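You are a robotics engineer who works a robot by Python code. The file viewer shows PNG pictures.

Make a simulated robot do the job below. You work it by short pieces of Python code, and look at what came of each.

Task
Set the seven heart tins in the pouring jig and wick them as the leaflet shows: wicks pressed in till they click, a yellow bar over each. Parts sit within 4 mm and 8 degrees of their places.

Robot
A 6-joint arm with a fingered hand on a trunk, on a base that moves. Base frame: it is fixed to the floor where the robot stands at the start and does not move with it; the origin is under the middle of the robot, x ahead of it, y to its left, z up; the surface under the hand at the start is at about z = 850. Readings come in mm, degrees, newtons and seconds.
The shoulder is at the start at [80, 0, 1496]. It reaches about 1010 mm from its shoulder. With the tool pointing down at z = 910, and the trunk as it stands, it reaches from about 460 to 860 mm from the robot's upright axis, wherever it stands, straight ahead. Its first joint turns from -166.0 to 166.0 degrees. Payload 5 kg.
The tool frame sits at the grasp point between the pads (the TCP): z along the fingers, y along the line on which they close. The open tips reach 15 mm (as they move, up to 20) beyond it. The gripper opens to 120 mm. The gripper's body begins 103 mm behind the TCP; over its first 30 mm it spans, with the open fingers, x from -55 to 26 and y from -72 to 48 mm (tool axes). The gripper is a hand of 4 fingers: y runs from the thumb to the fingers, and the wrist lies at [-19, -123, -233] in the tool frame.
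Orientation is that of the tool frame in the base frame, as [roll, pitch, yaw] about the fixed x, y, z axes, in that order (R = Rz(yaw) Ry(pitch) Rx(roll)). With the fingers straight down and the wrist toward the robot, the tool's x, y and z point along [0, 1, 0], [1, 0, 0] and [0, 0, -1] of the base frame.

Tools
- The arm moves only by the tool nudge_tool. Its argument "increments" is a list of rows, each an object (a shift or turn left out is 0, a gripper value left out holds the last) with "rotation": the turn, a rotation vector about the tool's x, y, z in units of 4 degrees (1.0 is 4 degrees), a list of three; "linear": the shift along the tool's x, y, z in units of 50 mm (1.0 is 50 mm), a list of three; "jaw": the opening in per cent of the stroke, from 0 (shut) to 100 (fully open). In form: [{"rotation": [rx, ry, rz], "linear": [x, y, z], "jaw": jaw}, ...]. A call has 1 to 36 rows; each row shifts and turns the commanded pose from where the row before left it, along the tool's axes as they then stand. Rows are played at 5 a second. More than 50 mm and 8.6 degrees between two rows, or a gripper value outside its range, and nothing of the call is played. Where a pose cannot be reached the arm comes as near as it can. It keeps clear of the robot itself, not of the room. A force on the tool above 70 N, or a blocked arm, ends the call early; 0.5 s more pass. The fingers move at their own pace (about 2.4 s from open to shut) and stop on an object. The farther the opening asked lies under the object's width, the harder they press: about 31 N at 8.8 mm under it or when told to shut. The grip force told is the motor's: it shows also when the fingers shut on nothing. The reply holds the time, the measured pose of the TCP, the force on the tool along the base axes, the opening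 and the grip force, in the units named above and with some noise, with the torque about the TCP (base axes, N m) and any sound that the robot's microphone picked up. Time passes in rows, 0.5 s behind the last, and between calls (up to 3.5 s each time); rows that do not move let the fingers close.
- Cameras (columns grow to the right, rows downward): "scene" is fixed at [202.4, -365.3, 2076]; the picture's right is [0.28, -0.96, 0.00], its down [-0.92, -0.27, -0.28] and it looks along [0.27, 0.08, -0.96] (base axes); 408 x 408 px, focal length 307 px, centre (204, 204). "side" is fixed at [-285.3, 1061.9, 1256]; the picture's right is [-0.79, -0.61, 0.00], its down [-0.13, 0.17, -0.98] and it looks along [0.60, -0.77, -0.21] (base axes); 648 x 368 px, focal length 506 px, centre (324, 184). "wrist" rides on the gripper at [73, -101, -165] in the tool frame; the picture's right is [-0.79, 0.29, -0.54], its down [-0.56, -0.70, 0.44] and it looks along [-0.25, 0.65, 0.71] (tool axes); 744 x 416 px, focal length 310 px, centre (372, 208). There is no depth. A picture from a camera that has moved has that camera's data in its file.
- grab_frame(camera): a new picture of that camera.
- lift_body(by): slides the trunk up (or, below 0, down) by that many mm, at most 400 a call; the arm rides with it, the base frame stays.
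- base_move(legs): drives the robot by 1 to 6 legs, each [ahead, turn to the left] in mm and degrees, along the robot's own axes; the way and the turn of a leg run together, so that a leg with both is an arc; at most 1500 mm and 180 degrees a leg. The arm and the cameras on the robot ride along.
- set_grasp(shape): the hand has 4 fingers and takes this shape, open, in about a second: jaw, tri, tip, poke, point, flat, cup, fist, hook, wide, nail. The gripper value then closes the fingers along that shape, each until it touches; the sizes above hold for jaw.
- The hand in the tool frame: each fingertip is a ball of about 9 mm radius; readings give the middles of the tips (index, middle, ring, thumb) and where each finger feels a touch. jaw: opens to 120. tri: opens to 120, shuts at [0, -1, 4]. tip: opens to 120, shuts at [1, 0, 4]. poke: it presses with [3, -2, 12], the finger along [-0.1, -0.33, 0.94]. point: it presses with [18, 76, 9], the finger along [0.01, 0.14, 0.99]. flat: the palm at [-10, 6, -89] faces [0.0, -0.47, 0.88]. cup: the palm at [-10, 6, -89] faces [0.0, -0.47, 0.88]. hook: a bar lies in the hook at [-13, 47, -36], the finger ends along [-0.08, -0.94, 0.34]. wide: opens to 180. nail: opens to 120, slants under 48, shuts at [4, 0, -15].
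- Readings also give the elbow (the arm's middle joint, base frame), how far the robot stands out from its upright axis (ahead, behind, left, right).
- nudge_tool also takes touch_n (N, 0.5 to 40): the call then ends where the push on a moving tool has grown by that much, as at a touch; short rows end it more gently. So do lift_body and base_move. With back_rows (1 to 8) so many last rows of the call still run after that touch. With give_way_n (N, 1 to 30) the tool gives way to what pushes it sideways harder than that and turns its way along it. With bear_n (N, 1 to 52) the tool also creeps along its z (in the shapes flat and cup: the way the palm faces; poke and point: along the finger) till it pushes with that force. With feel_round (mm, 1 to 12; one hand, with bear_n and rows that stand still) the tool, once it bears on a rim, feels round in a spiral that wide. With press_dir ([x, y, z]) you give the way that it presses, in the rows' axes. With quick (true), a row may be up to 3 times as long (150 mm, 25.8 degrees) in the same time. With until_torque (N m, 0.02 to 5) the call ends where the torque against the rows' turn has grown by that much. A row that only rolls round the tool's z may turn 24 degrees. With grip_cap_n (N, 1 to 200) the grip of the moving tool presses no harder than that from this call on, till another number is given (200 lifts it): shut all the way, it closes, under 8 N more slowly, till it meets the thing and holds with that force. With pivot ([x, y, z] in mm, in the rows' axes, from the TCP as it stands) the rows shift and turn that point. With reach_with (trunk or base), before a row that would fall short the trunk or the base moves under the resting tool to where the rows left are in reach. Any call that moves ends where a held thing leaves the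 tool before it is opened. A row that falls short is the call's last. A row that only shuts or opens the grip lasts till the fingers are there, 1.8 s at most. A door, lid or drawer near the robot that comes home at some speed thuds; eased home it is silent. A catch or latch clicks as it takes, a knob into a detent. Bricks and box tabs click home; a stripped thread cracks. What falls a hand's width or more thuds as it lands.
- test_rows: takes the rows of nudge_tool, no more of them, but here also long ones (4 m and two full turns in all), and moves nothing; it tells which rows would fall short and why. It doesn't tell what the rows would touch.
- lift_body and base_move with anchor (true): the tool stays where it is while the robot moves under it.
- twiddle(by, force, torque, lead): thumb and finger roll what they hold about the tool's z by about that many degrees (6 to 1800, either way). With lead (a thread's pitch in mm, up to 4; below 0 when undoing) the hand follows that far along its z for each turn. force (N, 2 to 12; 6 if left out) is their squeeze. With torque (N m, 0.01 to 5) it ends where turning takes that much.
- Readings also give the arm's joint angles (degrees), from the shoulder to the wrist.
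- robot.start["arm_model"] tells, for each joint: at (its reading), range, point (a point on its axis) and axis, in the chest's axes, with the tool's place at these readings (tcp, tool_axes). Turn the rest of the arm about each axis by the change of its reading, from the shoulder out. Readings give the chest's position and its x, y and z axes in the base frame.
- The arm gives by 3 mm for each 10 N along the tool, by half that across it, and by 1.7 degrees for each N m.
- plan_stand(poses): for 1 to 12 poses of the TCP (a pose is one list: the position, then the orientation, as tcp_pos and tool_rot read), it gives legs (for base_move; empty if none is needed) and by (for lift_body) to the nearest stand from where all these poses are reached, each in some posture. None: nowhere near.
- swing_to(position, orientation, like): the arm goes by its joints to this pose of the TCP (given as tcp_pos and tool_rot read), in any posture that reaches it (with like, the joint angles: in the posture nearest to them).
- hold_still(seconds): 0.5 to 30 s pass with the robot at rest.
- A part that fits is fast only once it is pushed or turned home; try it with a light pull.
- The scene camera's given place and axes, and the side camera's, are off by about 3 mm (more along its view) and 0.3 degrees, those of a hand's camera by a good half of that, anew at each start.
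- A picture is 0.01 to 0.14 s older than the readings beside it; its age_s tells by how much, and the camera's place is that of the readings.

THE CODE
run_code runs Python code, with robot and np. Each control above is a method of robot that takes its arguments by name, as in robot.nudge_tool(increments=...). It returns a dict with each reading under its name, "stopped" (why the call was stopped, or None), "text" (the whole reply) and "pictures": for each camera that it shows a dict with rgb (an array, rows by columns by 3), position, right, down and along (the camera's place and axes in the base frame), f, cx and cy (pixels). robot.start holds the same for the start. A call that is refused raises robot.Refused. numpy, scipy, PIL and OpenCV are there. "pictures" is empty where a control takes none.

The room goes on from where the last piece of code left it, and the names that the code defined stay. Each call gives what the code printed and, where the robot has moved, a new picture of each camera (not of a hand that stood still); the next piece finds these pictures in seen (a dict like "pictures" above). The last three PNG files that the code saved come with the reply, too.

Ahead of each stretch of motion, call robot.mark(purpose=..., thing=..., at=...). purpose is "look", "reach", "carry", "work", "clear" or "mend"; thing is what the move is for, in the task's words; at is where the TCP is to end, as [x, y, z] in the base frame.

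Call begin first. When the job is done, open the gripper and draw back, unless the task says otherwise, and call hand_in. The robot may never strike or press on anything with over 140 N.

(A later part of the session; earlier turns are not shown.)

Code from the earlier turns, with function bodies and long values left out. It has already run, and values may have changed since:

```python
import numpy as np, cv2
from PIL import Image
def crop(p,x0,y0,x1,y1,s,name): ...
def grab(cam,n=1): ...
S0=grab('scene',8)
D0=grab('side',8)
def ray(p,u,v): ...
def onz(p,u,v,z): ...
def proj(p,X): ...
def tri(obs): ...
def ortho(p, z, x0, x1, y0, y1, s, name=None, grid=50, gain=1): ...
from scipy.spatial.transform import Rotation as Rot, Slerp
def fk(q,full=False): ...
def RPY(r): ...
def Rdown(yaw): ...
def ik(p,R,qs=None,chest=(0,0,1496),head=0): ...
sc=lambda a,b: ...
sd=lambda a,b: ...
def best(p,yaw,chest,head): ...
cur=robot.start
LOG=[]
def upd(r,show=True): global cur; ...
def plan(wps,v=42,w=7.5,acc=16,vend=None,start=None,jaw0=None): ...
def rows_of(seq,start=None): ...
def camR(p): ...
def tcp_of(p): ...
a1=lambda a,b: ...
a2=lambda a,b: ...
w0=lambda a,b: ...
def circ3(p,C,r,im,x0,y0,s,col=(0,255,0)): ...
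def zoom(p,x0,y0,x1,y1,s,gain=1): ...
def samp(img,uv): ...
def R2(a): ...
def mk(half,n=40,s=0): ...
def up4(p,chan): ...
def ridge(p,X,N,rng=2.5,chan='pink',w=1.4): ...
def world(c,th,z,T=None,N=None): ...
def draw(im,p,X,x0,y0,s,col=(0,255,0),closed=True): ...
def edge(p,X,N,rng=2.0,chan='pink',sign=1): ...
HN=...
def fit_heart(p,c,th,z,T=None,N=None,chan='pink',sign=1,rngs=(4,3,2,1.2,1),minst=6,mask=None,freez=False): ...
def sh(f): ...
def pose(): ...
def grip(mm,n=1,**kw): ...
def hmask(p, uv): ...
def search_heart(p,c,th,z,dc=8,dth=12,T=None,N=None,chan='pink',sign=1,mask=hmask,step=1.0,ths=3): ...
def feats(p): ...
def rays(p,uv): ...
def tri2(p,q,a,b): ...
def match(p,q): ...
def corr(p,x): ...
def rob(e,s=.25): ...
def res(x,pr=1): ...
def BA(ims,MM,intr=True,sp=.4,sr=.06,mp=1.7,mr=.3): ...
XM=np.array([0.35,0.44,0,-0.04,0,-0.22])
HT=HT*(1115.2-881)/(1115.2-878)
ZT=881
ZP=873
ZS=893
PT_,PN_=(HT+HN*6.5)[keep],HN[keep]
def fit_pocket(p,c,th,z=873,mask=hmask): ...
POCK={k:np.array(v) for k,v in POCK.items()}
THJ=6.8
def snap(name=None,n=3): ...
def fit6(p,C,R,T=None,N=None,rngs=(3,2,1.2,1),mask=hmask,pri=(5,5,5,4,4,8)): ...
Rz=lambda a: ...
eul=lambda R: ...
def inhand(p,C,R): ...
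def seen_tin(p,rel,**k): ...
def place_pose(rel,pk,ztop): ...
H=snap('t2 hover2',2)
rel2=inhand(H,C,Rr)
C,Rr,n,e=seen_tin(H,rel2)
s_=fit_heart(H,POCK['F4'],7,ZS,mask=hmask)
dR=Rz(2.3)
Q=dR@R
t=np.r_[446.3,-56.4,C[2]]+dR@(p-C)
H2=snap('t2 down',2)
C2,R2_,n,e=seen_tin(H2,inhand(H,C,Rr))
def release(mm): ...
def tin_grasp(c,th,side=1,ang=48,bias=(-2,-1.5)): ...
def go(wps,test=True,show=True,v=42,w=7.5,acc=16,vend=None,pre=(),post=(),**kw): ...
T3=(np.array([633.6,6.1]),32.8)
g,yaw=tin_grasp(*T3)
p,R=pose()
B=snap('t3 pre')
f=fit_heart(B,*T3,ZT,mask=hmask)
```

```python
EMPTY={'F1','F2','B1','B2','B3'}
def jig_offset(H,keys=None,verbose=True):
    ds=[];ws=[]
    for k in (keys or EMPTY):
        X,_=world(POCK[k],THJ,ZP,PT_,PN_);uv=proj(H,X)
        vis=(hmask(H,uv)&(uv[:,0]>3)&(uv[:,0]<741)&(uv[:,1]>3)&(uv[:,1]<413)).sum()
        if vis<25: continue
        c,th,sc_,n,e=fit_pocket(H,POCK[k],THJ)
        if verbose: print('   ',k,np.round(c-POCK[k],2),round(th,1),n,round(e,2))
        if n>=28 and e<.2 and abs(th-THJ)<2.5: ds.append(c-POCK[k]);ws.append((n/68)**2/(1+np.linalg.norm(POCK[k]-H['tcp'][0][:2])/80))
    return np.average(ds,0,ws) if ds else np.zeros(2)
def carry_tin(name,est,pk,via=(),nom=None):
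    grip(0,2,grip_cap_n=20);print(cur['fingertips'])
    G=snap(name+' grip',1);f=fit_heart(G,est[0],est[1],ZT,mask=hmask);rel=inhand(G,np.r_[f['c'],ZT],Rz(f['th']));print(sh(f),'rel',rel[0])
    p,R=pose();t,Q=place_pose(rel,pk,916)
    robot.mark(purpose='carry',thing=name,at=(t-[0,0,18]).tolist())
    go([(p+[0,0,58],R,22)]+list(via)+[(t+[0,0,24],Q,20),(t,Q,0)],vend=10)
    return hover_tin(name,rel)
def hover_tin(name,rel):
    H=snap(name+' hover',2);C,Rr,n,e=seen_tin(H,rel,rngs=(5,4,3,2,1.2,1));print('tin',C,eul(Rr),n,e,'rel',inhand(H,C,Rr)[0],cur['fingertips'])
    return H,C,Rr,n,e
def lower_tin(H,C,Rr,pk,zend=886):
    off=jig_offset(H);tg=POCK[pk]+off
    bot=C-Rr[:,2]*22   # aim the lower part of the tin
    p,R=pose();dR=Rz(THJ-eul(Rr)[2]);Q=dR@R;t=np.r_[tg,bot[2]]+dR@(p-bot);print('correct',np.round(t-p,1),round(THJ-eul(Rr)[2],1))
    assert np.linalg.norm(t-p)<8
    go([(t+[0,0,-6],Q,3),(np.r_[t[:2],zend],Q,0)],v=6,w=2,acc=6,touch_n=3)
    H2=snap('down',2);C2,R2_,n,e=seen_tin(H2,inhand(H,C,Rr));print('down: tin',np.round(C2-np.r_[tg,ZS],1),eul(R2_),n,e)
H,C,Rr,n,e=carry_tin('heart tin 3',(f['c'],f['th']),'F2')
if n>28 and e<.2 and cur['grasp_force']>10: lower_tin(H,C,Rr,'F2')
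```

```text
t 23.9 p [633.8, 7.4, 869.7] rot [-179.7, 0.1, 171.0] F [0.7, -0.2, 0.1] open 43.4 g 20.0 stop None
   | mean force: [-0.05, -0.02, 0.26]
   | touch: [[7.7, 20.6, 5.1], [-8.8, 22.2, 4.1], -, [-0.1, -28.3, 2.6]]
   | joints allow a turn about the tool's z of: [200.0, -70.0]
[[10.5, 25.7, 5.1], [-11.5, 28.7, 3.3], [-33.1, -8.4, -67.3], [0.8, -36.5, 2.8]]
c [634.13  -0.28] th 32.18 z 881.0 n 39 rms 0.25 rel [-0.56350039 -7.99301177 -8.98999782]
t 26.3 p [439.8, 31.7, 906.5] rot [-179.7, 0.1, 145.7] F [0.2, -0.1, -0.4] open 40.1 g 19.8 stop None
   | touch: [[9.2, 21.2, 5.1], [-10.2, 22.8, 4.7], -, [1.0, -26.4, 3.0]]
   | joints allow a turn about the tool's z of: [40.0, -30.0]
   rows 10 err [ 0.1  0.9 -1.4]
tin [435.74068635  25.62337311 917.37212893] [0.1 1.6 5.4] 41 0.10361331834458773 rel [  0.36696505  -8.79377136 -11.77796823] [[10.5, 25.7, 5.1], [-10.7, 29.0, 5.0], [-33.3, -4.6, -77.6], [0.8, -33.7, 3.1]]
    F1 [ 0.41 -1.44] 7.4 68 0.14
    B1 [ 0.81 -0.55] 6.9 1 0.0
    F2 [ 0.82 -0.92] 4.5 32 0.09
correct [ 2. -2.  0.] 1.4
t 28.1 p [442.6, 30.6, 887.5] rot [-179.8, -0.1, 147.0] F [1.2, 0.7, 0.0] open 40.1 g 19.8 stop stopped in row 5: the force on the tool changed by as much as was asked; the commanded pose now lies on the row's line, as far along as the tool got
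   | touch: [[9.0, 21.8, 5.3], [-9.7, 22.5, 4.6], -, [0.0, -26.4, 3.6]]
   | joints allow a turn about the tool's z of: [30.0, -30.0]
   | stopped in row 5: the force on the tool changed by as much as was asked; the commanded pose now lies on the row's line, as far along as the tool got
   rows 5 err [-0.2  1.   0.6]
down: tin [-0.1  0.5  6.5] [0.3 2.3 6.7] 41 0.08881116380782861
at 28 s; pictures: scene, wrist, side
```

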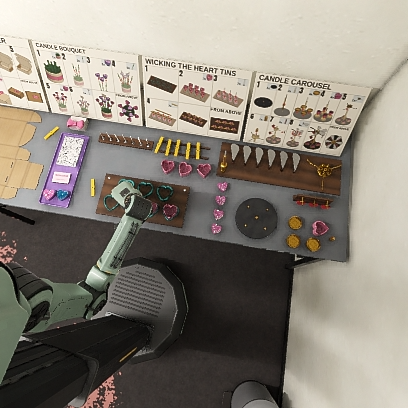

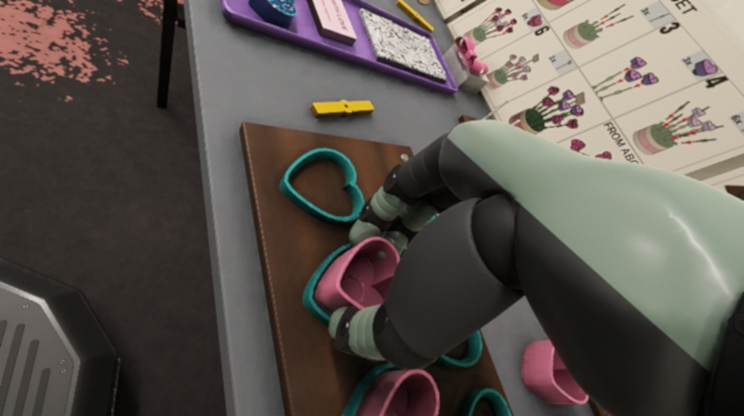

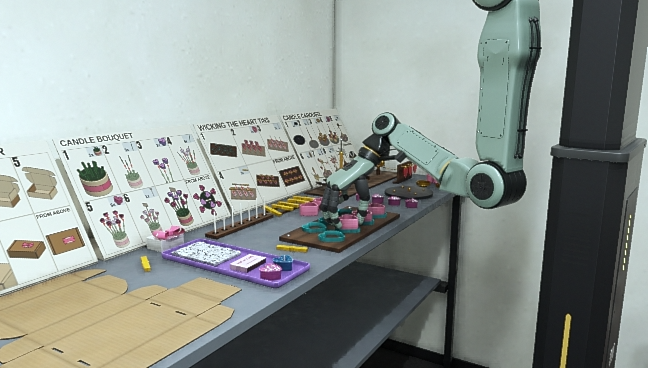

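```python
for nme,(c0_,t0_) in dict(T4=((642,-63),0),T5=((649,-139),-17),T6=((670,-218),19)).items():
    for p in LOG:
        q=corr(p,XM);X,_=world(np.array(c0_,float),t0_,ZT);uv=proj(q,X)
        vis=(hmask(q,uv)&(uv[:,0]>3)&(uv[:,0]<741)&(uv[:,1]>3)&(uv[:,1]<413)).sum()
        if vis<30 or ((X-q['position'])@q['along']).min()<50: continue
        s,c,th=search_heart(q,c0_,t0_,ZT,6,12,mask=lambda p,uv:hmask(p,uv)&(uv[:,1]<413));f=fit_heart(q,c,th,ZT,mask=hmask,rngs=(2,1.5,1));print(nme,p['name'],vis,round(s),sh(f))
```

```text
T4 heart tin 3 hover 53 37 c [643.56 -65.24] th 3.67 z 881.0 n 43 rms 0.19
T5 t2 hover 44 38 c [ 651.58 -136.09] th -18.02 z 881.0 n 40 rms 0.21
T5 t2 hover2 44 38 c [ 651.51 -136.1 ] th -17.88 z 881.0 n 39 rms 0.22
T6 t1 hover 80 36 c [ 670.58 -217.47] th 18.28 z 881.0 n 52 rms 0.21
at 28 s; pictures: none, as the robot has not moved
```

```python
def fetch_tin(prev,name,T,zg=873,side=1):
    g,yaw=tin_grasp(*T,side=side);p,R=pose()
    robot.mark(purpose='clear',thing=prev,at=(p+[0,0,30]).tolist())
    release(62)
    robot.mark(purpose='reach',thing=name,at=[g[0],g[1],zg])
    go([(p+[0,0,36],R,14,68),((g[0],g[1],917),yaw,22,68),((g[0],g[1],zg),yaw,0,68)],vend=7)
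    B=snap(name+' pre');f=fit_heart(B,*T,ZT,mask=hmask);r=inhand(B,np.r_[f['c'],ZT],Rz(f['th']))[0];print(B['tcp'][0],sh(f),r)
    return B,f,r
EMPTY-={'F2'}
B,f,r=fetch_tin('heart tin 3','heart tin 4',(np.array([643.6,-65.2]),3.7))
if f['n']>28 and abs(r[0]-1)<3 and abs(r[1]+2.5)<4:
    H,C,Rr,n,e=carry_tin('heart tin 4',(f['c'],f['th']),'F1')
    if n>28 and e<.2 and cur['grasp_force']>10: lower_tin(H,C,Rr,'F1')
```

```text
t 32.5 p [646.3, -66.5, 873.8] rot [179.8, 0.1, 141.7] F [-0.7, 0.1, -0.7] open 68.0 g 0.0 stop None
   | joints allow a turn about the tool's z of: [210.0, -70.0]
   rows 12 err [ 1.3 -1.   1.1]
[647.93218007 -65.94728176 874.1237887 ] c [643.81 -65.82] th 3.24 z 881.0 n 55 rms 0.15 [ 3.30377558 -2.43142038 -6.89230553]
t 34.6 p [646.3, -66.5, 874.2] rot [179.8, 0.2, 141.7] F [-0.2, -1.0, 0.6] open 41.6 g 20.4 stop None
   | mean force: [0.07, -0.02, 0.07]
   | touch: [[9.2, 24.6, 5.1], [-5.5, 24.0, 3.6], -, [1.0, -25.9, 3.5]]
   | joints allow a turn about the tool's z of: [210.0, -70.0]
[[11.6, 30.3, 5.1], [-12.4, 27.6, 4.3], [-33.6, -6.8, -74.5], [-0.8, -33.0, 3.0]]
c [641.34 -67.71] th 3.83 z 881.0 n 43 rms 0.19 rel [ 3.98737952 -5.51557701 -6.58270841]
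t 37.5 p [430.6, 108.0, 909.6] rot [179.7, -0.1, 144.5] F [1.1, 0.3, 0.3] open 41.4 g 19.9 stop None
   | touch: [[8.8, 24.9, 5.2], [-5.7, 23.5, 3.4], -, [1.0, -24.8, 3.3]]
   | joints allow a turn about the tool's z of: [30.0, -40.0]
   rows 12 err [-1.2  0.3  0.3]
tin [424.21403063 105.77699094 918.93469619] [-0.4  0.5  7.7] 53 0.07911318767424531 rel [ 5.00528174 -7.18206293 -9.21134346] [[11.6, 30.3, 5.1], [-12.4, 27.6, 4.3], [-32.7, -5.2, -78.4], [0.2, -31.6, 3.2]]
    F1 [ 1.11 -0.53] 5.2 32 0.11
    B2 [ 1.18 -0.08] 6.1 26 0.1
correct [4.3 0.  0. ] -0.9
t 39.2 p [434.3, 107.9, 892.8] rot [179.9, -0.2, 144.1] F [-0.8, -0.1, 0.6] open 41.5 g 20.1 stop stopped in row 6: the force on the tool changed by as much as was asked; the commanded pose now lies on the row's line, as far along as the tool got
   | touch: [[9.3, 25.0, 5.9], [-6.9, 22.9, 4.3], -, [2.0, -24.2, 3.2]]
   | joints allow a turn about the tool's z of: [30.0, -50.0]
   | stopped in row 6: the force on the tool changed by as much as was asked; the commanded pose now lies on the row's line, as far along as the tool got
   rows 6 err [-1.  -0.3  6.5]
down: tin [-0.7  0.4  7.8] [ 0.2 -0.   5.1] 53 0.09243337591679797
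at 39 s; pictures: scene, wrist, side
```

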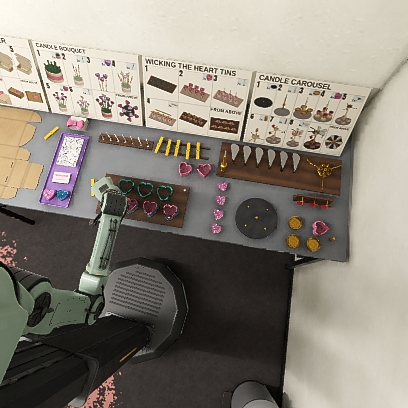

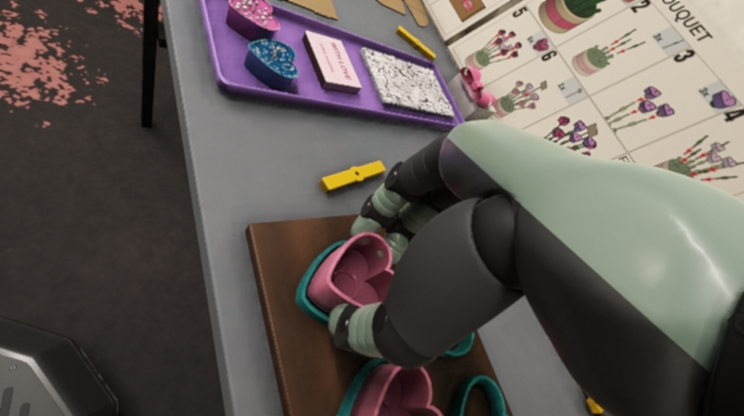

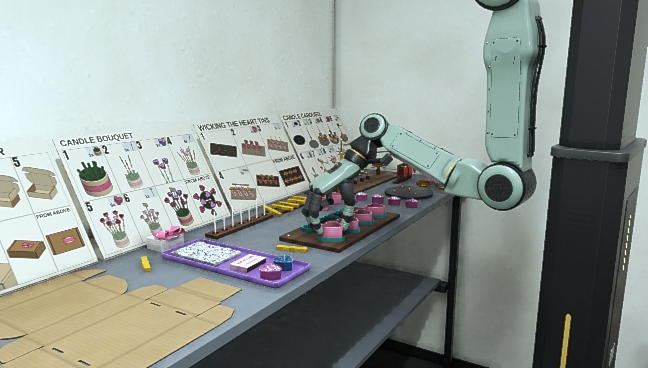

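```python
H2=snap('t4 down',4);im=zoom(H2,280,215,410,345,7,1.3)
C2,R2_,n,e=seen_tin(H2,inhand(H,C,Rr));print(C2,eul(R2_))
c,th,_,n,e=fit_pocket(H2,POCK['F1'],THJ);print(c,th,n,e)
draw(im,H2,world(POCK['F1']+[.8,-.5],THJ,ZP,HT+HN*6)[0],280,215,7,(255,0,0));draw(im,H2,world(C2[:2],eul(R2_)[2],C2[2]-30,HT+HN*2.6)[0],280,215,7,(255,255,0))
Image.fromarray(im).save('a.png')
D=grab('side',6);crop(D,290,195,370,255,14,'b.png')
```

```text
[427.77314728 106.27440096 900.4829957 ] [ 0.2 -0.2  5.1]
[428.36559118 105.65522767] 4.533895356329572 31 0.06806254341332652
at 39 s; pictures: a.png, b.png
```

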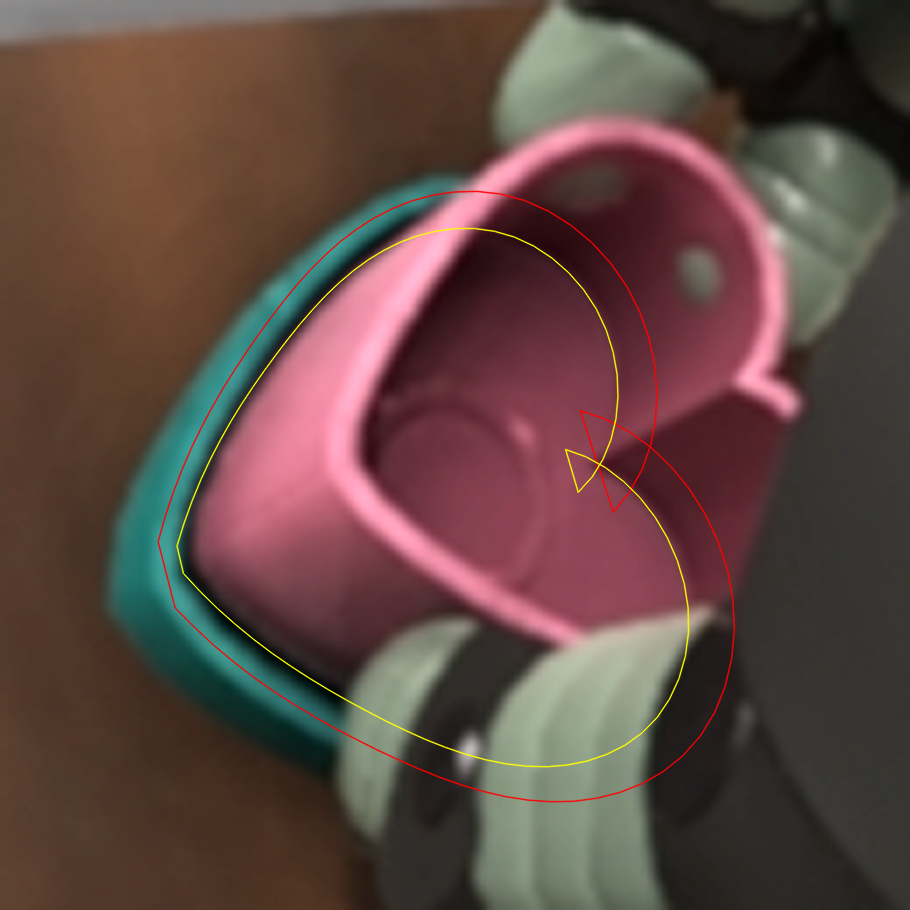

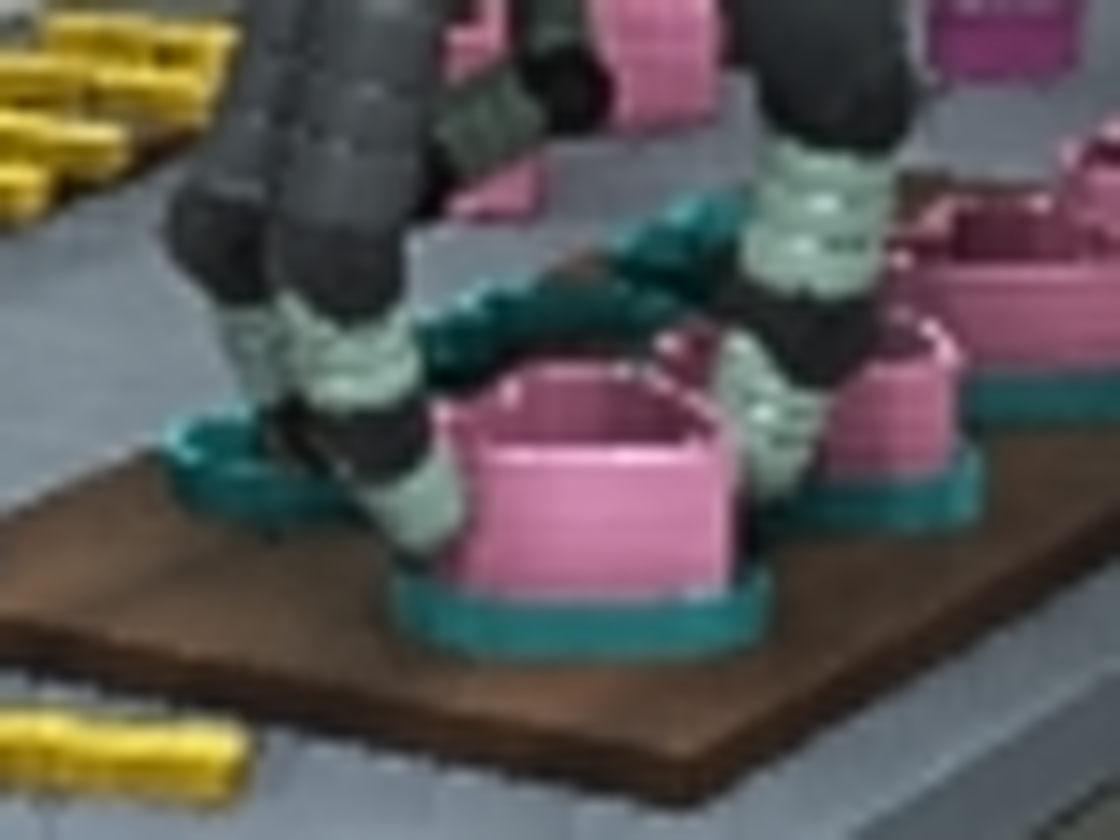

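```python
p,R=pose()
go([(np.r_[p[0]-.3,p[1]-.3,886.5],R,0)],v=3,w=2,acc=4,touch_n=4)
H2=snap('t4 down2',2);C2,R2_,n,e=seen_tin(H2,inhand(H,C,Rr));print(C2,eul(R2_))
```

```text
t 40.1 p [435.5, 108.9, 886.7] rot [179.9, -0.3, 144.1] F [-1.2, 0.2, 0.7] open 41.4 g 20.4 stop None
   | touch: [[9.3, 24.7, 4.9], [-7.1, 23.0, 4.0], -, [0.9, -26.3, 2.5]]
   | joints allow a turn about the tool's z of: [20.0, -50.0]
   rows 3 err [-0.3  0.5 -1. ]
[427.71115702 106.06015618 893.33240364] [ 0.4 -0.3  6.2]
at 40 s; pictures: scene, wrist, side
```

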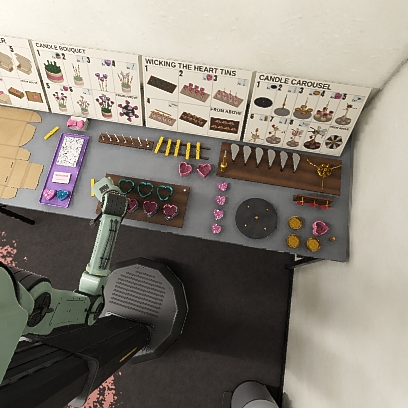

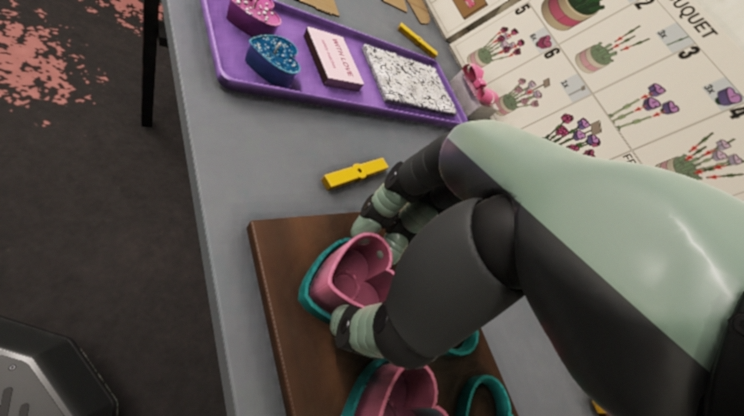

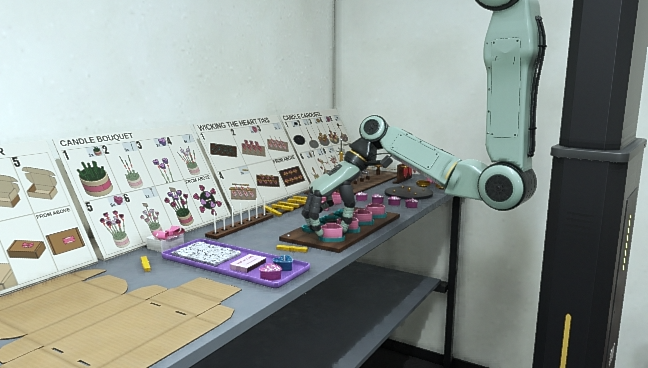

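```python
def tin_grasp(c,th,side=1,ang=48,bias=(-1,-2.5)):
    yaw=90+th+side*ang;g=c+R2(th)@np.array([2.6,2.5*side])+Rdown(yaw)[:2,:2]@np.array(bias);return g,yaw
def lower_tin(H,C,Rr,pk,zend=886.5):
    off=jig_offset(H);tg=POCK[pk]+off
    bot=C-Rr[:,2]*22
    p,R=pose();dR=Rz(THJ-eul(Rr)[2]);Q=dR@R;t=np.r_[tg,bot[2]]+dR@(p-bot);print('correct',np.round(t-p,1),round(THJ-eul(Rr)[2],1))
    assert np.linalg.norm(t-p)<8
    go([(t+[0,0,-5],Q,3),(np.r_[t[:2],zend],Q,0)],v=6,w=2,acc=6,touch_n=4.5)
    H2=snap('down',2);C2,R2_,n,e=seen_tin(H2,inhand(H,C,Rr));print('down: tin',np.round(C2-np.r_[tg,ZS],1),eul(R2_),n,e)
EMPTY-={'F1'}
B,f,r=fetch_tin('heart tin 4','heart tin 5',(np.array([651.5,-136.1]),-18),873.5)
if f['n']>28 and abs(r[0]-1)<3 and abs(r[1]+1.5)<4:
    H,C,Rr,n,e=carry_tin('heart tin 5',(f['c'],f['th']),'B1')
    if n>28 and e<.2 and cur['grasp_force']>10: lower_tin(H,C,Rr,'B1')
crop(B,0,0,744,416,2,'a.png')
```

```text
t 45.0 p [652.3, -139.2, 875.2] rot [179.9, 0.4, 120.0] F [-0.5, -0.2, 0.2] open 66.4 g 0.1 stop None
   | joints allow a turn about the tool's z of: [180.0, -70.0]
   rows 14 err [-0.3 -1.6  2.7]
[ 652.84578233 -138.21890999  876.4138642 ] c [ 650.47 -136.48] th -17.89 z 881.0 n 54 rms 0.22 [ 2.67404659 -1.18978797 -4.60092943]
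t 47.1 p [652.5, -139.2, 875.6] rot [-180.0, 0.4, 119.8] F [-0.2, -0.1, -0.2] open 40.2 g 20.3 stop None
   | mean force: [-0.01, -0.18, 0.04]
   | touch: [[10.1, 24.4, 5.0], [-8.0, 23.8, 5.4], -, [-0.3, -23.6, 3.5]]
   | joints allow a turn about the tool's z of: [180.0, -70.0]
[[13.2, 29.9, 5.2], [-12.5, 27.7, 3.8], [-33.8, -8.1, -73.5], [-1.5, -31.0, 3.3]]
c [ 648.04 -138.51] th -14.72 z 881.0 n 44 rms 0.18 rel [ 2.21745142 -4.29460116 -4.5722593 ]
t 49.8 p [512.5, 75.8, 911.8] rot [179.9, 0.3, 141.3] F [0.3, 0.0, 0.2] open 40.9 g 20.3 stop None
   | touch: [[9.7, 25.4, 5.8], [-7.2, 24.1, 6.1], -, [0.7, -25.2, 3.3]]
   | joints allow a turn about the tool's z of: [120.0, -40.0]
   rows 11 err [ 0.5 -1.9 -0.8]
tin [507.67376405  71.89370394 916.25075704] [ 0.4 -0.1  6.5] 53 0.10247974251899249 rel [ 2.92712212 -5.33031396 -5.64826033] [[11.7, 30.0, 4.7], [-11.8, 26.8, 4.6], [-32.3, -5.6, -76.8], [0.7, -32.0, 3.3]]
    B1 [ 0.6  -2.14] 5.4 33 0.09
correct [1.3 0.  0. ] 0.3
t 51.2 p [515.4, 74.6, 887.6] rot [179.9, 0.3, 141.3] F [0.1, -0.5, 0.0] open 40.1 g 19.7 stop None
   | touch: [[8.5, 25.3, 4.8], [-7.2, 23.6, 5.8], -, [-0.1, -25.3, 3.5]]
   | joints allow a turn about the tool's z of: [130.0, -50.0]
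   rows 5 err [0.5 3.4 1.1]
down: tin [0.4 3.  0.7] [0.4 0.2 7.1] 52 0.10153419369117597
at 51 s; pictures: scene, wrist, side, a.png
```

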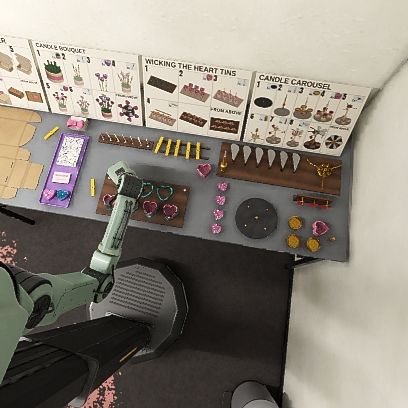

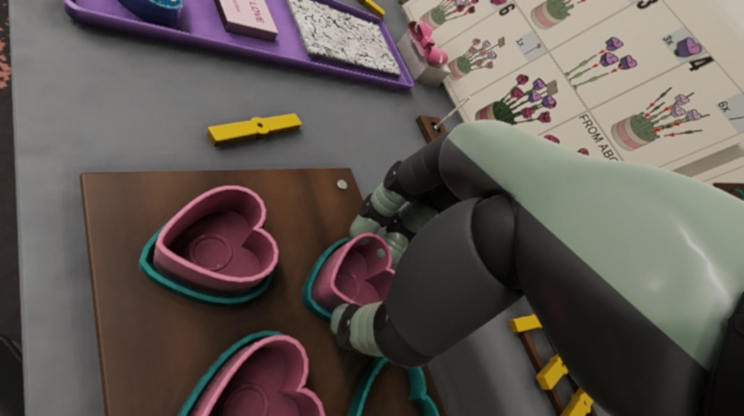

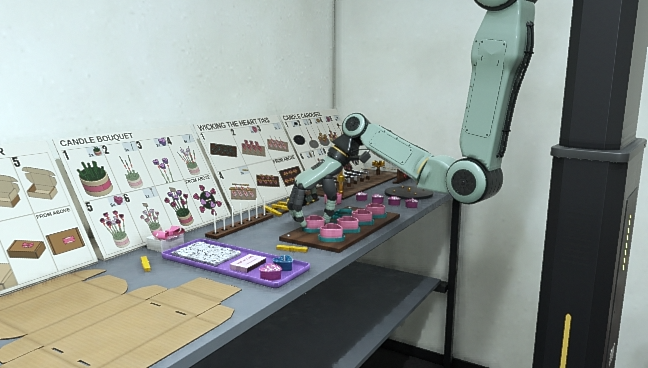

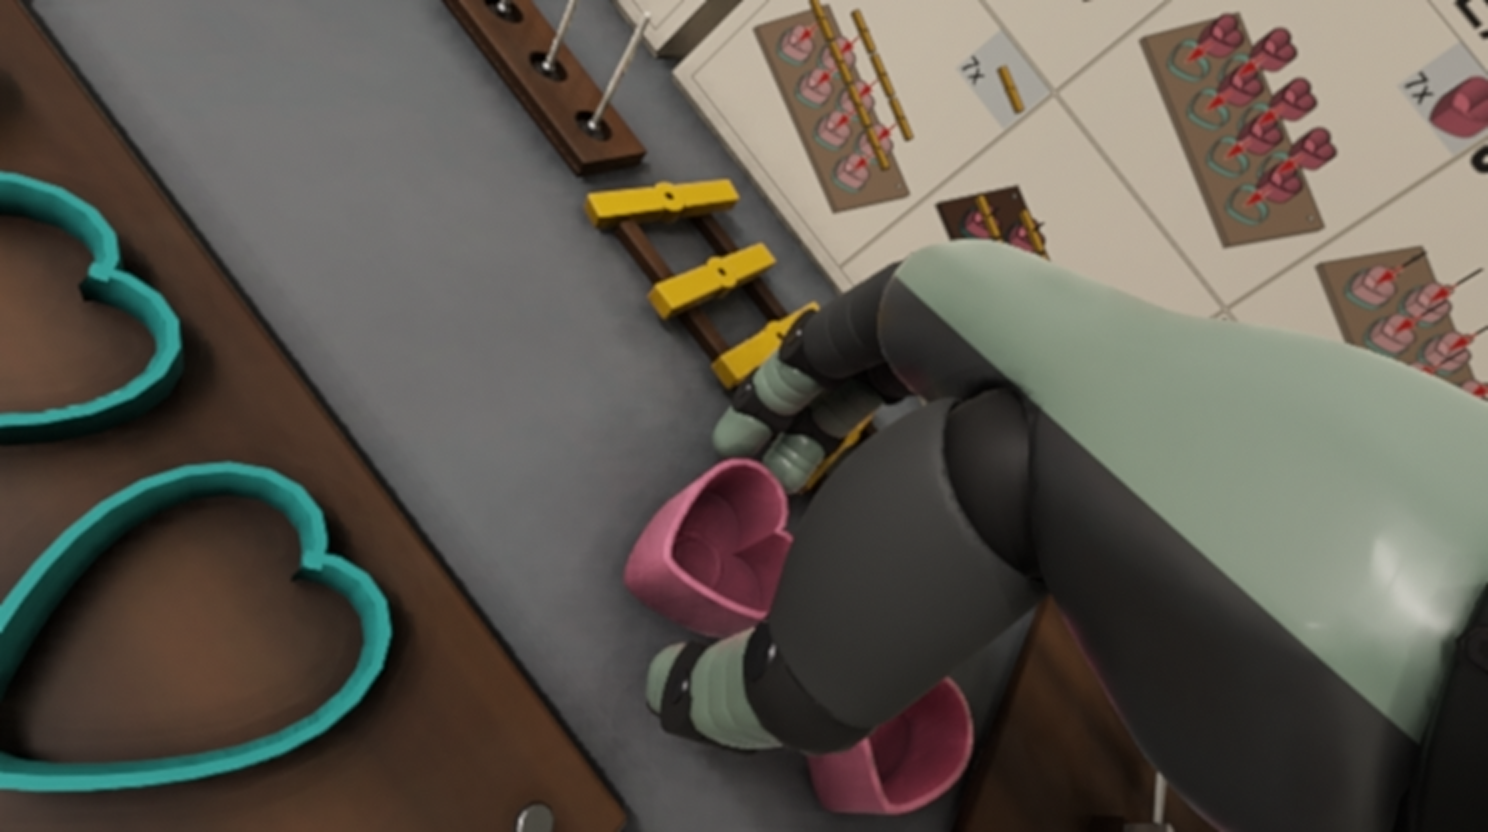

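```python
H2=corr(LOG[-1],XM);print(jig_offset(H2,['B1','B2','F1','F2']))
for k in ('F1','F2'): print(k,sh(fit_heart(H2,POCK[k]+[0,1],THJ,ZS,mask=hmask)))
for p in LOG[2:]:
    print(p['name'].ljust(22),np.round(p['tcp'][0],1),np.round(p['tcp'][0]-p['read'][0],1),np.round((eul(p['tcp'][1])-np.array(p['read'][1])+180)%360-180,1))
crop(H2,130,170,400,330,5,'a.png')
```

```text
B1 [1.17 0.73] 4.6 32 0.15
    F1 [0.61 0.75] 7.9 50 0.1
    F2 [ 1.16 -1.6 ] 6.5 28 0.02
[0.90296061 0.39893454]
F1 c [428.12 107.48] th 6.97 z 893.0 n 72 rms 0.23
F2 c [437.59  25.56] th 7.49 z 893.0 n 42 rms 0.08
t1 pre                 [623.2 157.1 874.2] [-0.1  1.4  0.5] [ 0.  -0.1 -0.1]
t1 gripped             [623.1 156.9 874.2] [-0.1  1.3  0.5] [ 0.  -0.2 -0.1]
t1 hover               [ 463.5 -135.1  916.9] [ 0.5  1.9 -0.3] [0.  0.  0.1]
t2 pre                 [620.   79.8 870.6] [ 0.5 -0.7 -0.6] [ 0.1 -0.2  0. ]
t2 grip                [620.   79.7 871.1] [ 0.6 -0.7 -0.6] [ 0.1 -0.2  0.1]
t2 hover               [451.  -50.4 903. ] [-0.6  1.  -1. ] [ 0.1 -0.1  0.1]
t2 hover2              [451.  -50.4 903. ] [-0.6  1.  -1. ] [ 0.1 -0.1  0.1]
t2 down                [448.6 -51.8 887.6] [0.3 0.2 1.2] [0.1 0.  0. ]
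t3 pre                 [634.8   7.9 871.7] [1.1 0.2 2.3] [-0.1 -0.1  0. ]
heart tin 3 grip       [634.8   7.7 872. ] [1.  0.3 2.3] [-0.1 -0.1 -0.1]
heart tin 3 hover      [441.   32.6 905.5] [ 1.2  0.9 -1. ] [ 0.  -0.1 -0.1]
down                   [442.9  31.6 886.6] [ 0.3  1.  -0.9] [ 0.1  0.1 -0.1]
heart tin 4 pre        [647.9 -65.9 874.1] [1.6 0.6 0.3] [0. 0. 0.]
heart tin 4 grip       [647.9 -65.8 874.5] [1.6 0.7 0.3] [0. 0. 0.]
heart tin 4 hover      [432.5 108.8 909.7] [1.9 0.8 0.1] [ 0.  -0.1  0.2]
down                   [435.8 108.5 892.5] [ 1.5  0.6 -0.3] [-0.1  0.1 -0.1]
t4 down                [435.8 108.5 892.5] [ 1.5  0.6 -0.3] [-0.1  0.1 -0.1]
t4 down2               [435.2 108.7 885.5] [-0.3 -0.2 -1.2] [-0.1  0.1 -0.1]
heart tin 5 pre        [ 652.8 -138.2  876.4] [0.5 1.  1.2] [ 0.  -0.1 -0.1]
heart tin 5 grip       [ 652.9 -138.3  876.4] [0.4 0.9 0.8] [-0.1 -0.1  0.1]
heart tin 5 hover      [513.3  74.2 910.6] [ 0.8 -1.6 -1.2] [0. 0. 0.]
down                   [515.1  77.7 887.6] [-0.3  3.1  0. ] [-0.1 -0.1  0. ]
at 51 s; pictures: a.png
```

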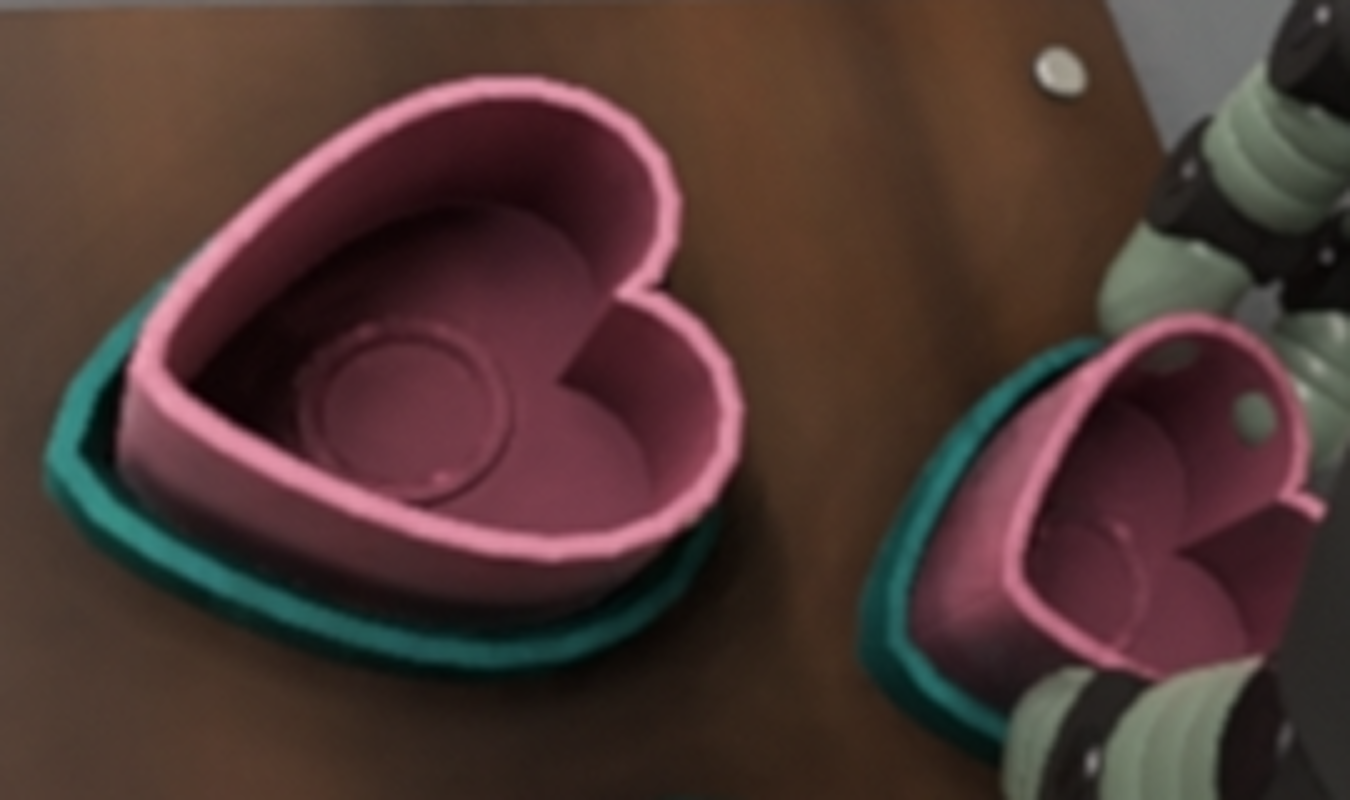

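```python
Ry=lambda a:Rot.from_euler('y',a,degrees=True).as_matrix()
Rx=lambda a:Rot.from_euler('x',a,degrees=True).as_matrix()
byname=lambda n:corr([p for p in LOG if p['name']==n][-1],XM)
q=byname('heart tin 5 pre');print(proj(q,[[694,-293,865],[694,-293,900]]),sh(fit_heart(q,(670.5,-217.5),18.3,ZT,mask=hmask)))
print(onz(q,580,388,863),onz(q,580,412,880))
T6=(np.array([670.3,-217.6]),18.3)
def tilted(T,tilt,zg,ang=48):
    g,yaw=tin_grasp(*T,side=-1,ang=ang,bias=(0,-2.5));Q=Rdown(yaw)@Ry(-tilt)
    tip=np.r_[g,zg-4.5];return tip-Q@[0,0,4.5],Q
t6,Q6=tilted(T6,16,874)
print(t6,eul(Q6))
for z in (865,900,935,960,1000,1052): print(z,np.round(Q6.T@(np.array([694,-293,z])-t6)))
ch=(1,-.6,1440)
print(ik(t6,Q6,cur['joint angles'],ch))
for pk in ('B2','B3'):
  for tilt in (16,20):
    for z in (887,935):
        t,Q=tilted((POCK[pk],THJ),tilt,z);q_,e,el=ik(t,Q,[0,10,0,110,-30,-90,60],ch);print(pk,tilt,z,np.round(q_),round(e,1),np.round(el))
T7=(np.array([565,-734.]),97)
for tilt in (15,20,25):
  t7,Q7=tilted(T7,tilt,874);print(tilt,'wrist',np.round(t7+Q7@[-19,-123,-233]))
  for bx,by,h,dz in [(0,-200,-45,-55),(0,-200,-83,-55),(20,-250,-83,-55),(25,-220,-83,-120),(20,-170,-83,-150),(30,-300,-83,-55)]:
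    a=np.degrees(np.arctan2(-787-by,439-bx))-h
    q_,e,el=ik(t7,Q7,[-a,30,0,50,35,-90,-90],(bx,by,1496+dz),h);print('  ',bx,by,h,dz,np.round(q_),round(e,1),np.round(el))
print('wall foot',[np.round(onz(S0,u,v,0)) for u,v in ((294,265),(288,330),(281,400))])
print('table end',[np.round(onz(S0,u,v,851)) for u,v in ((347,262),(351,200),(355,140))])
crop(S0,200,130,408,408,4,'a.png');crop(D0,380,120,648,368,4,'b.png')
```

```text
[[511.46269032 435.55672225]
 [558.97525553 440.19437212]] c [ 670.64 -218.67] th 18.92 z 881.0 n 36 rms 0.18
[ 806.05966579 -345.54203161  863.        ] [ 759.49826625 -330.21837865  880.        ]
[ 671.99645972 -216.84111382  873.82567763] [180.   16.   60.3]
865 [-51.  57.  24.]
900 [-60.  57. -10.]
935 [-70.  57. -44.]
960 [-77.  57. -68.]
1000 [ -88.   57. -106.]
1052 [-102.   57. -156.]
(array([ 12.85510597,  20.56263414,   0.        ,  81.07479305, -24.24976647, -69.70925   ,  13.38614928]), np.float64(3.472148996484841e-13), array([ 255.63324083,  -40.54058277, 1072.49578759]))
B2 16 887 [-16.   3.   0. 107. -39. -98.  42.] 0.0 [ 138.   16. 1035.]
B2 16 935 [ -16.    5.    0.  113.  -40. -104.   37.] 0.0 [ 152.   20. 1038.]
B2 20 887 [ -17.    5.    0.  104.  -42. -100.   41.] 0.0 [ 149.   21. 1037.]
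B2 20 935 [ -17.    7.    0.  110.  -43. -106.   35.] 0.0 [ 162.   25. 1040.]
B3 16 887 [ -4.   2.   0. 108. -36. -91.  33.] 0.0 [ 136.    3. 1035.]
B3 16 935 [ -4.   4.   0. 114. -36. -97.  28.] 0.0 [ 150.    4. 1037.]
B3 20 887 [ -6.   4.   0. 106. -39. -93.  32.] 0.0 [ 146.    6. 1036.]
B3 20 935 [ -6.   6.   0. 112. -39. -99.  27.] 0.0 [ 159.    7. 1039.]
15 wrist [ 452. -798. 1104.]
   0 -200 -45 -55 [   9.   56.    0.   15.   42.  -72. -121.] 0.0 [ 269. -547. 1248.]
   0 -200 -83 -55 [ -34.   58.    0.   12.   42.  -67. -119.] 7.7 [ 248. -557. 1259.]
   20 -250 -83 -55 [ -35.   40.    0.   47.   39.  -81. -106.] 0.0 [ 226. -547. 1156.]
   25 -220 -83 -120 [ -33.   44.    0.   52.   39.  -88. -103.] 0.0 [ 233. -536. 1108.]
   20 -170 -83 -150 [ -31.   54.    0.   37.   39.  -86. -108.] 0.0 [ 245. -528. 1138.]
   30 -300 -83 -55 [ -38.   32.    0.   63.   38.  -84. -100.] 0.0 [ 213. -554. 1114.]
20 wrist [ 437. -784. 1099.]
   0 -200 -45 -55 [   9.   46.    0.   36.   42.  -76. -118.] 0.0 [ 244. -516. 1187.]
   0 -200 -83 -55 [ -33.   51.    0.   27.   43.  -70. -118.] 0.0 [ 229. -538. 1212.]
   20 -250 -83 -55 [ -35.   36.    0.   55.   40.  -79. -108.] 0.0 [ 210. -531. 1135.]
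   25 -220 -83 -120 [ -33.   39.    0.   59.   40.  -87. -104.] 0.0 [ 219. -521. 1086.]
   20 -170 -83 -150 [ -30.   49.    0.   47.   40.  -86. -108.] 0.0 [ 230. -512. 1106.]
   30 -300 -83 -55 [ -37.   28.    0.   68.   39.  -82. -102.] 0.0 [ 198. -540. 1100.]
25 wrist [ 422. -771. 1093.]
   0 -200 -45 -55 [  10.   41.    0.   44.   43.  -76. -120.] 0.0 [ 228. -498. 1159.]
   0 -200 -83 -55 [ -33.   44.    0.   39.   43.  -71. -118.] 0.0 [ 209. -517. 1175.]
   20 -250 -83 -55 [ -35.   32.    0.   60.   41.  -77. -110.] 0.0 [ 196. -516. 1118.]
   25 -220 -83 -120 [ -32.   36.    0.   65.   41.  -85. -106.] 0.0 [ 206. -508. 1069.]
   20 -170 -83 -150 [ -30.   44.    0.   54.   41.  -85. -109.] 0.0 [ 217. -498. 1081.]
   30 -300 -83 -55 [ -37.   25.    0.   73.   40.  -79. -105.] 0.0 [ 184. -527. 1088.]
wall foot [array([ 539., -892.,    0.]), array([ 133., -937.,    0.]), array([-259., -977.,    0.])]
table end [array([ 471., -874.,  851.]), array([ 730., -850.,  851.]), array([1012., -825.,  851.])]
at 51 s; pictures: a.png, b.png
```

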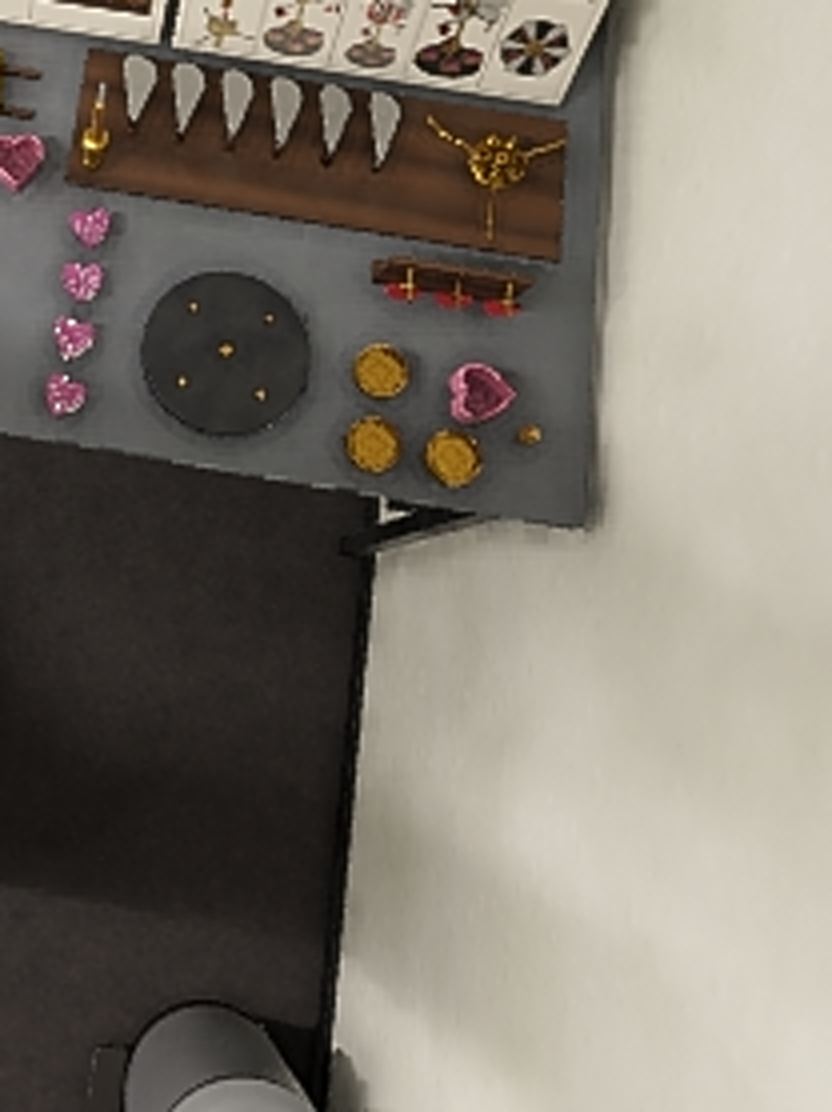

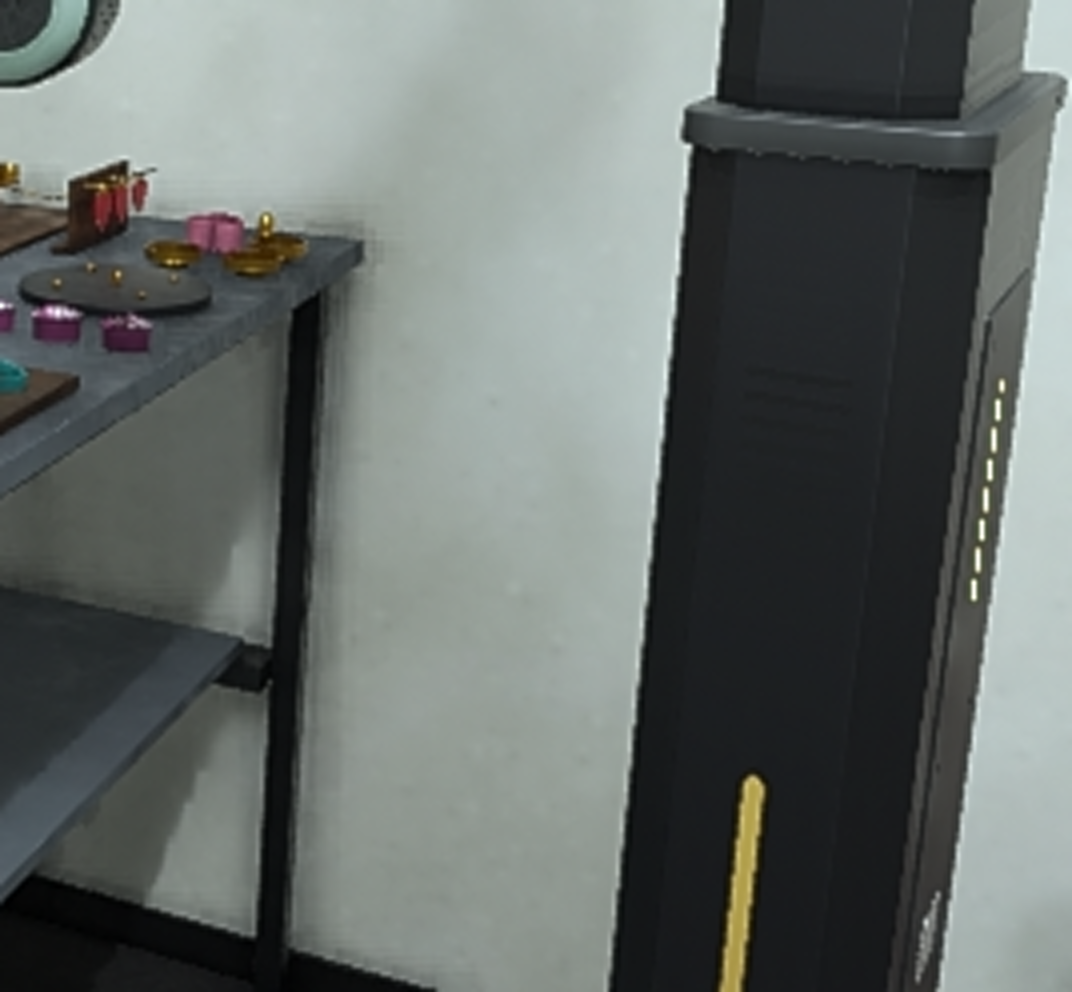

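```python
BOXES=[((-60,-80,-160),(29,52,-80)),((-47,-20,-90),(-20,52,-35)),((-25,10,-90),(25,68,-25)),((-23,15,-25),(23,60,14)),((-16,-66,-100),(16,-15,12)),((50,-125,-190),(95,-80,-140)),((-64,-170,-280),(26,-50,-150))]
def clearance(seq,pts):
    best=(1e9,)
    for i,(p,R,_) in enumerate(seq):
        L=(pts-p)@R
        for b,(lo,hi) in enumerate(BOXES):
            d=np.linalg.norm(np.maximum(np.maximum(np.array(lo)-L,L-np.array(hi)),0),axis=1).min()
            if d<best[0]: best=(round(d,1),i,b)
    return best
SPIN=np.array([[694,-293,z] for z in range(860,1056,6)])
p,R=pose()
wps=[(p+[0,0,38],R,14,66),(t6+[-6,8,46],Q6,22,66),(t6,Q6,0,66)]
print(clearance(plan(wps,vend=7),SPIN))
assert clearance(plan(wps,vend=7),SPIN)[0]>15
robot.mark(purpose='clear',thing='heart tin 5',at=(p+[0,0,30]).tolist())
release(62);EMPTY-={'B1'}
robot.mark(purpose='reach',thing='heart tin 6',at=t6.tolist())
go(wps,vend=7)
B=snap('t6 pre');f=fit_heart(B,*T6,ZT,mask=hmask);r=inhand(B,np.r_[f['c'],ZT],Rz(f['th']))[0];print(B['tcp'][0],sh(f),r, Q6.T@(np.r_[T6[0],ZT]-t6))
crop(B,0,0,744,416,2,'a.png')
S=grab('scene',4);crop(S,170,120,260,210,10,'b.png')
```

```text
(np.float64(20.2), 16, 0)
t 56.8 p [671.7, -217.1, 873.4] rot [-180.0, 15.9, 60.0] F [0.7, 0.1, 0.0] open 64.7 g 0.1 stop None
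   | joints allow a turn about the tool's z of: [80.0, -110.0]
   rows 17 err [-1.6  0.8 -0.7]
[ 670.3945108  -216.04401491  873.14590652] c [ 669.78 -215.56] th 18.20 z 881.0 n 44 rms 0.16 [-2.04349923 -0.78572256 -7.58330721] [-3.41913284 -1.09760164 -6.48302295]
at 57 s; pictures: scene, wrist, side, a.png, b.png
```

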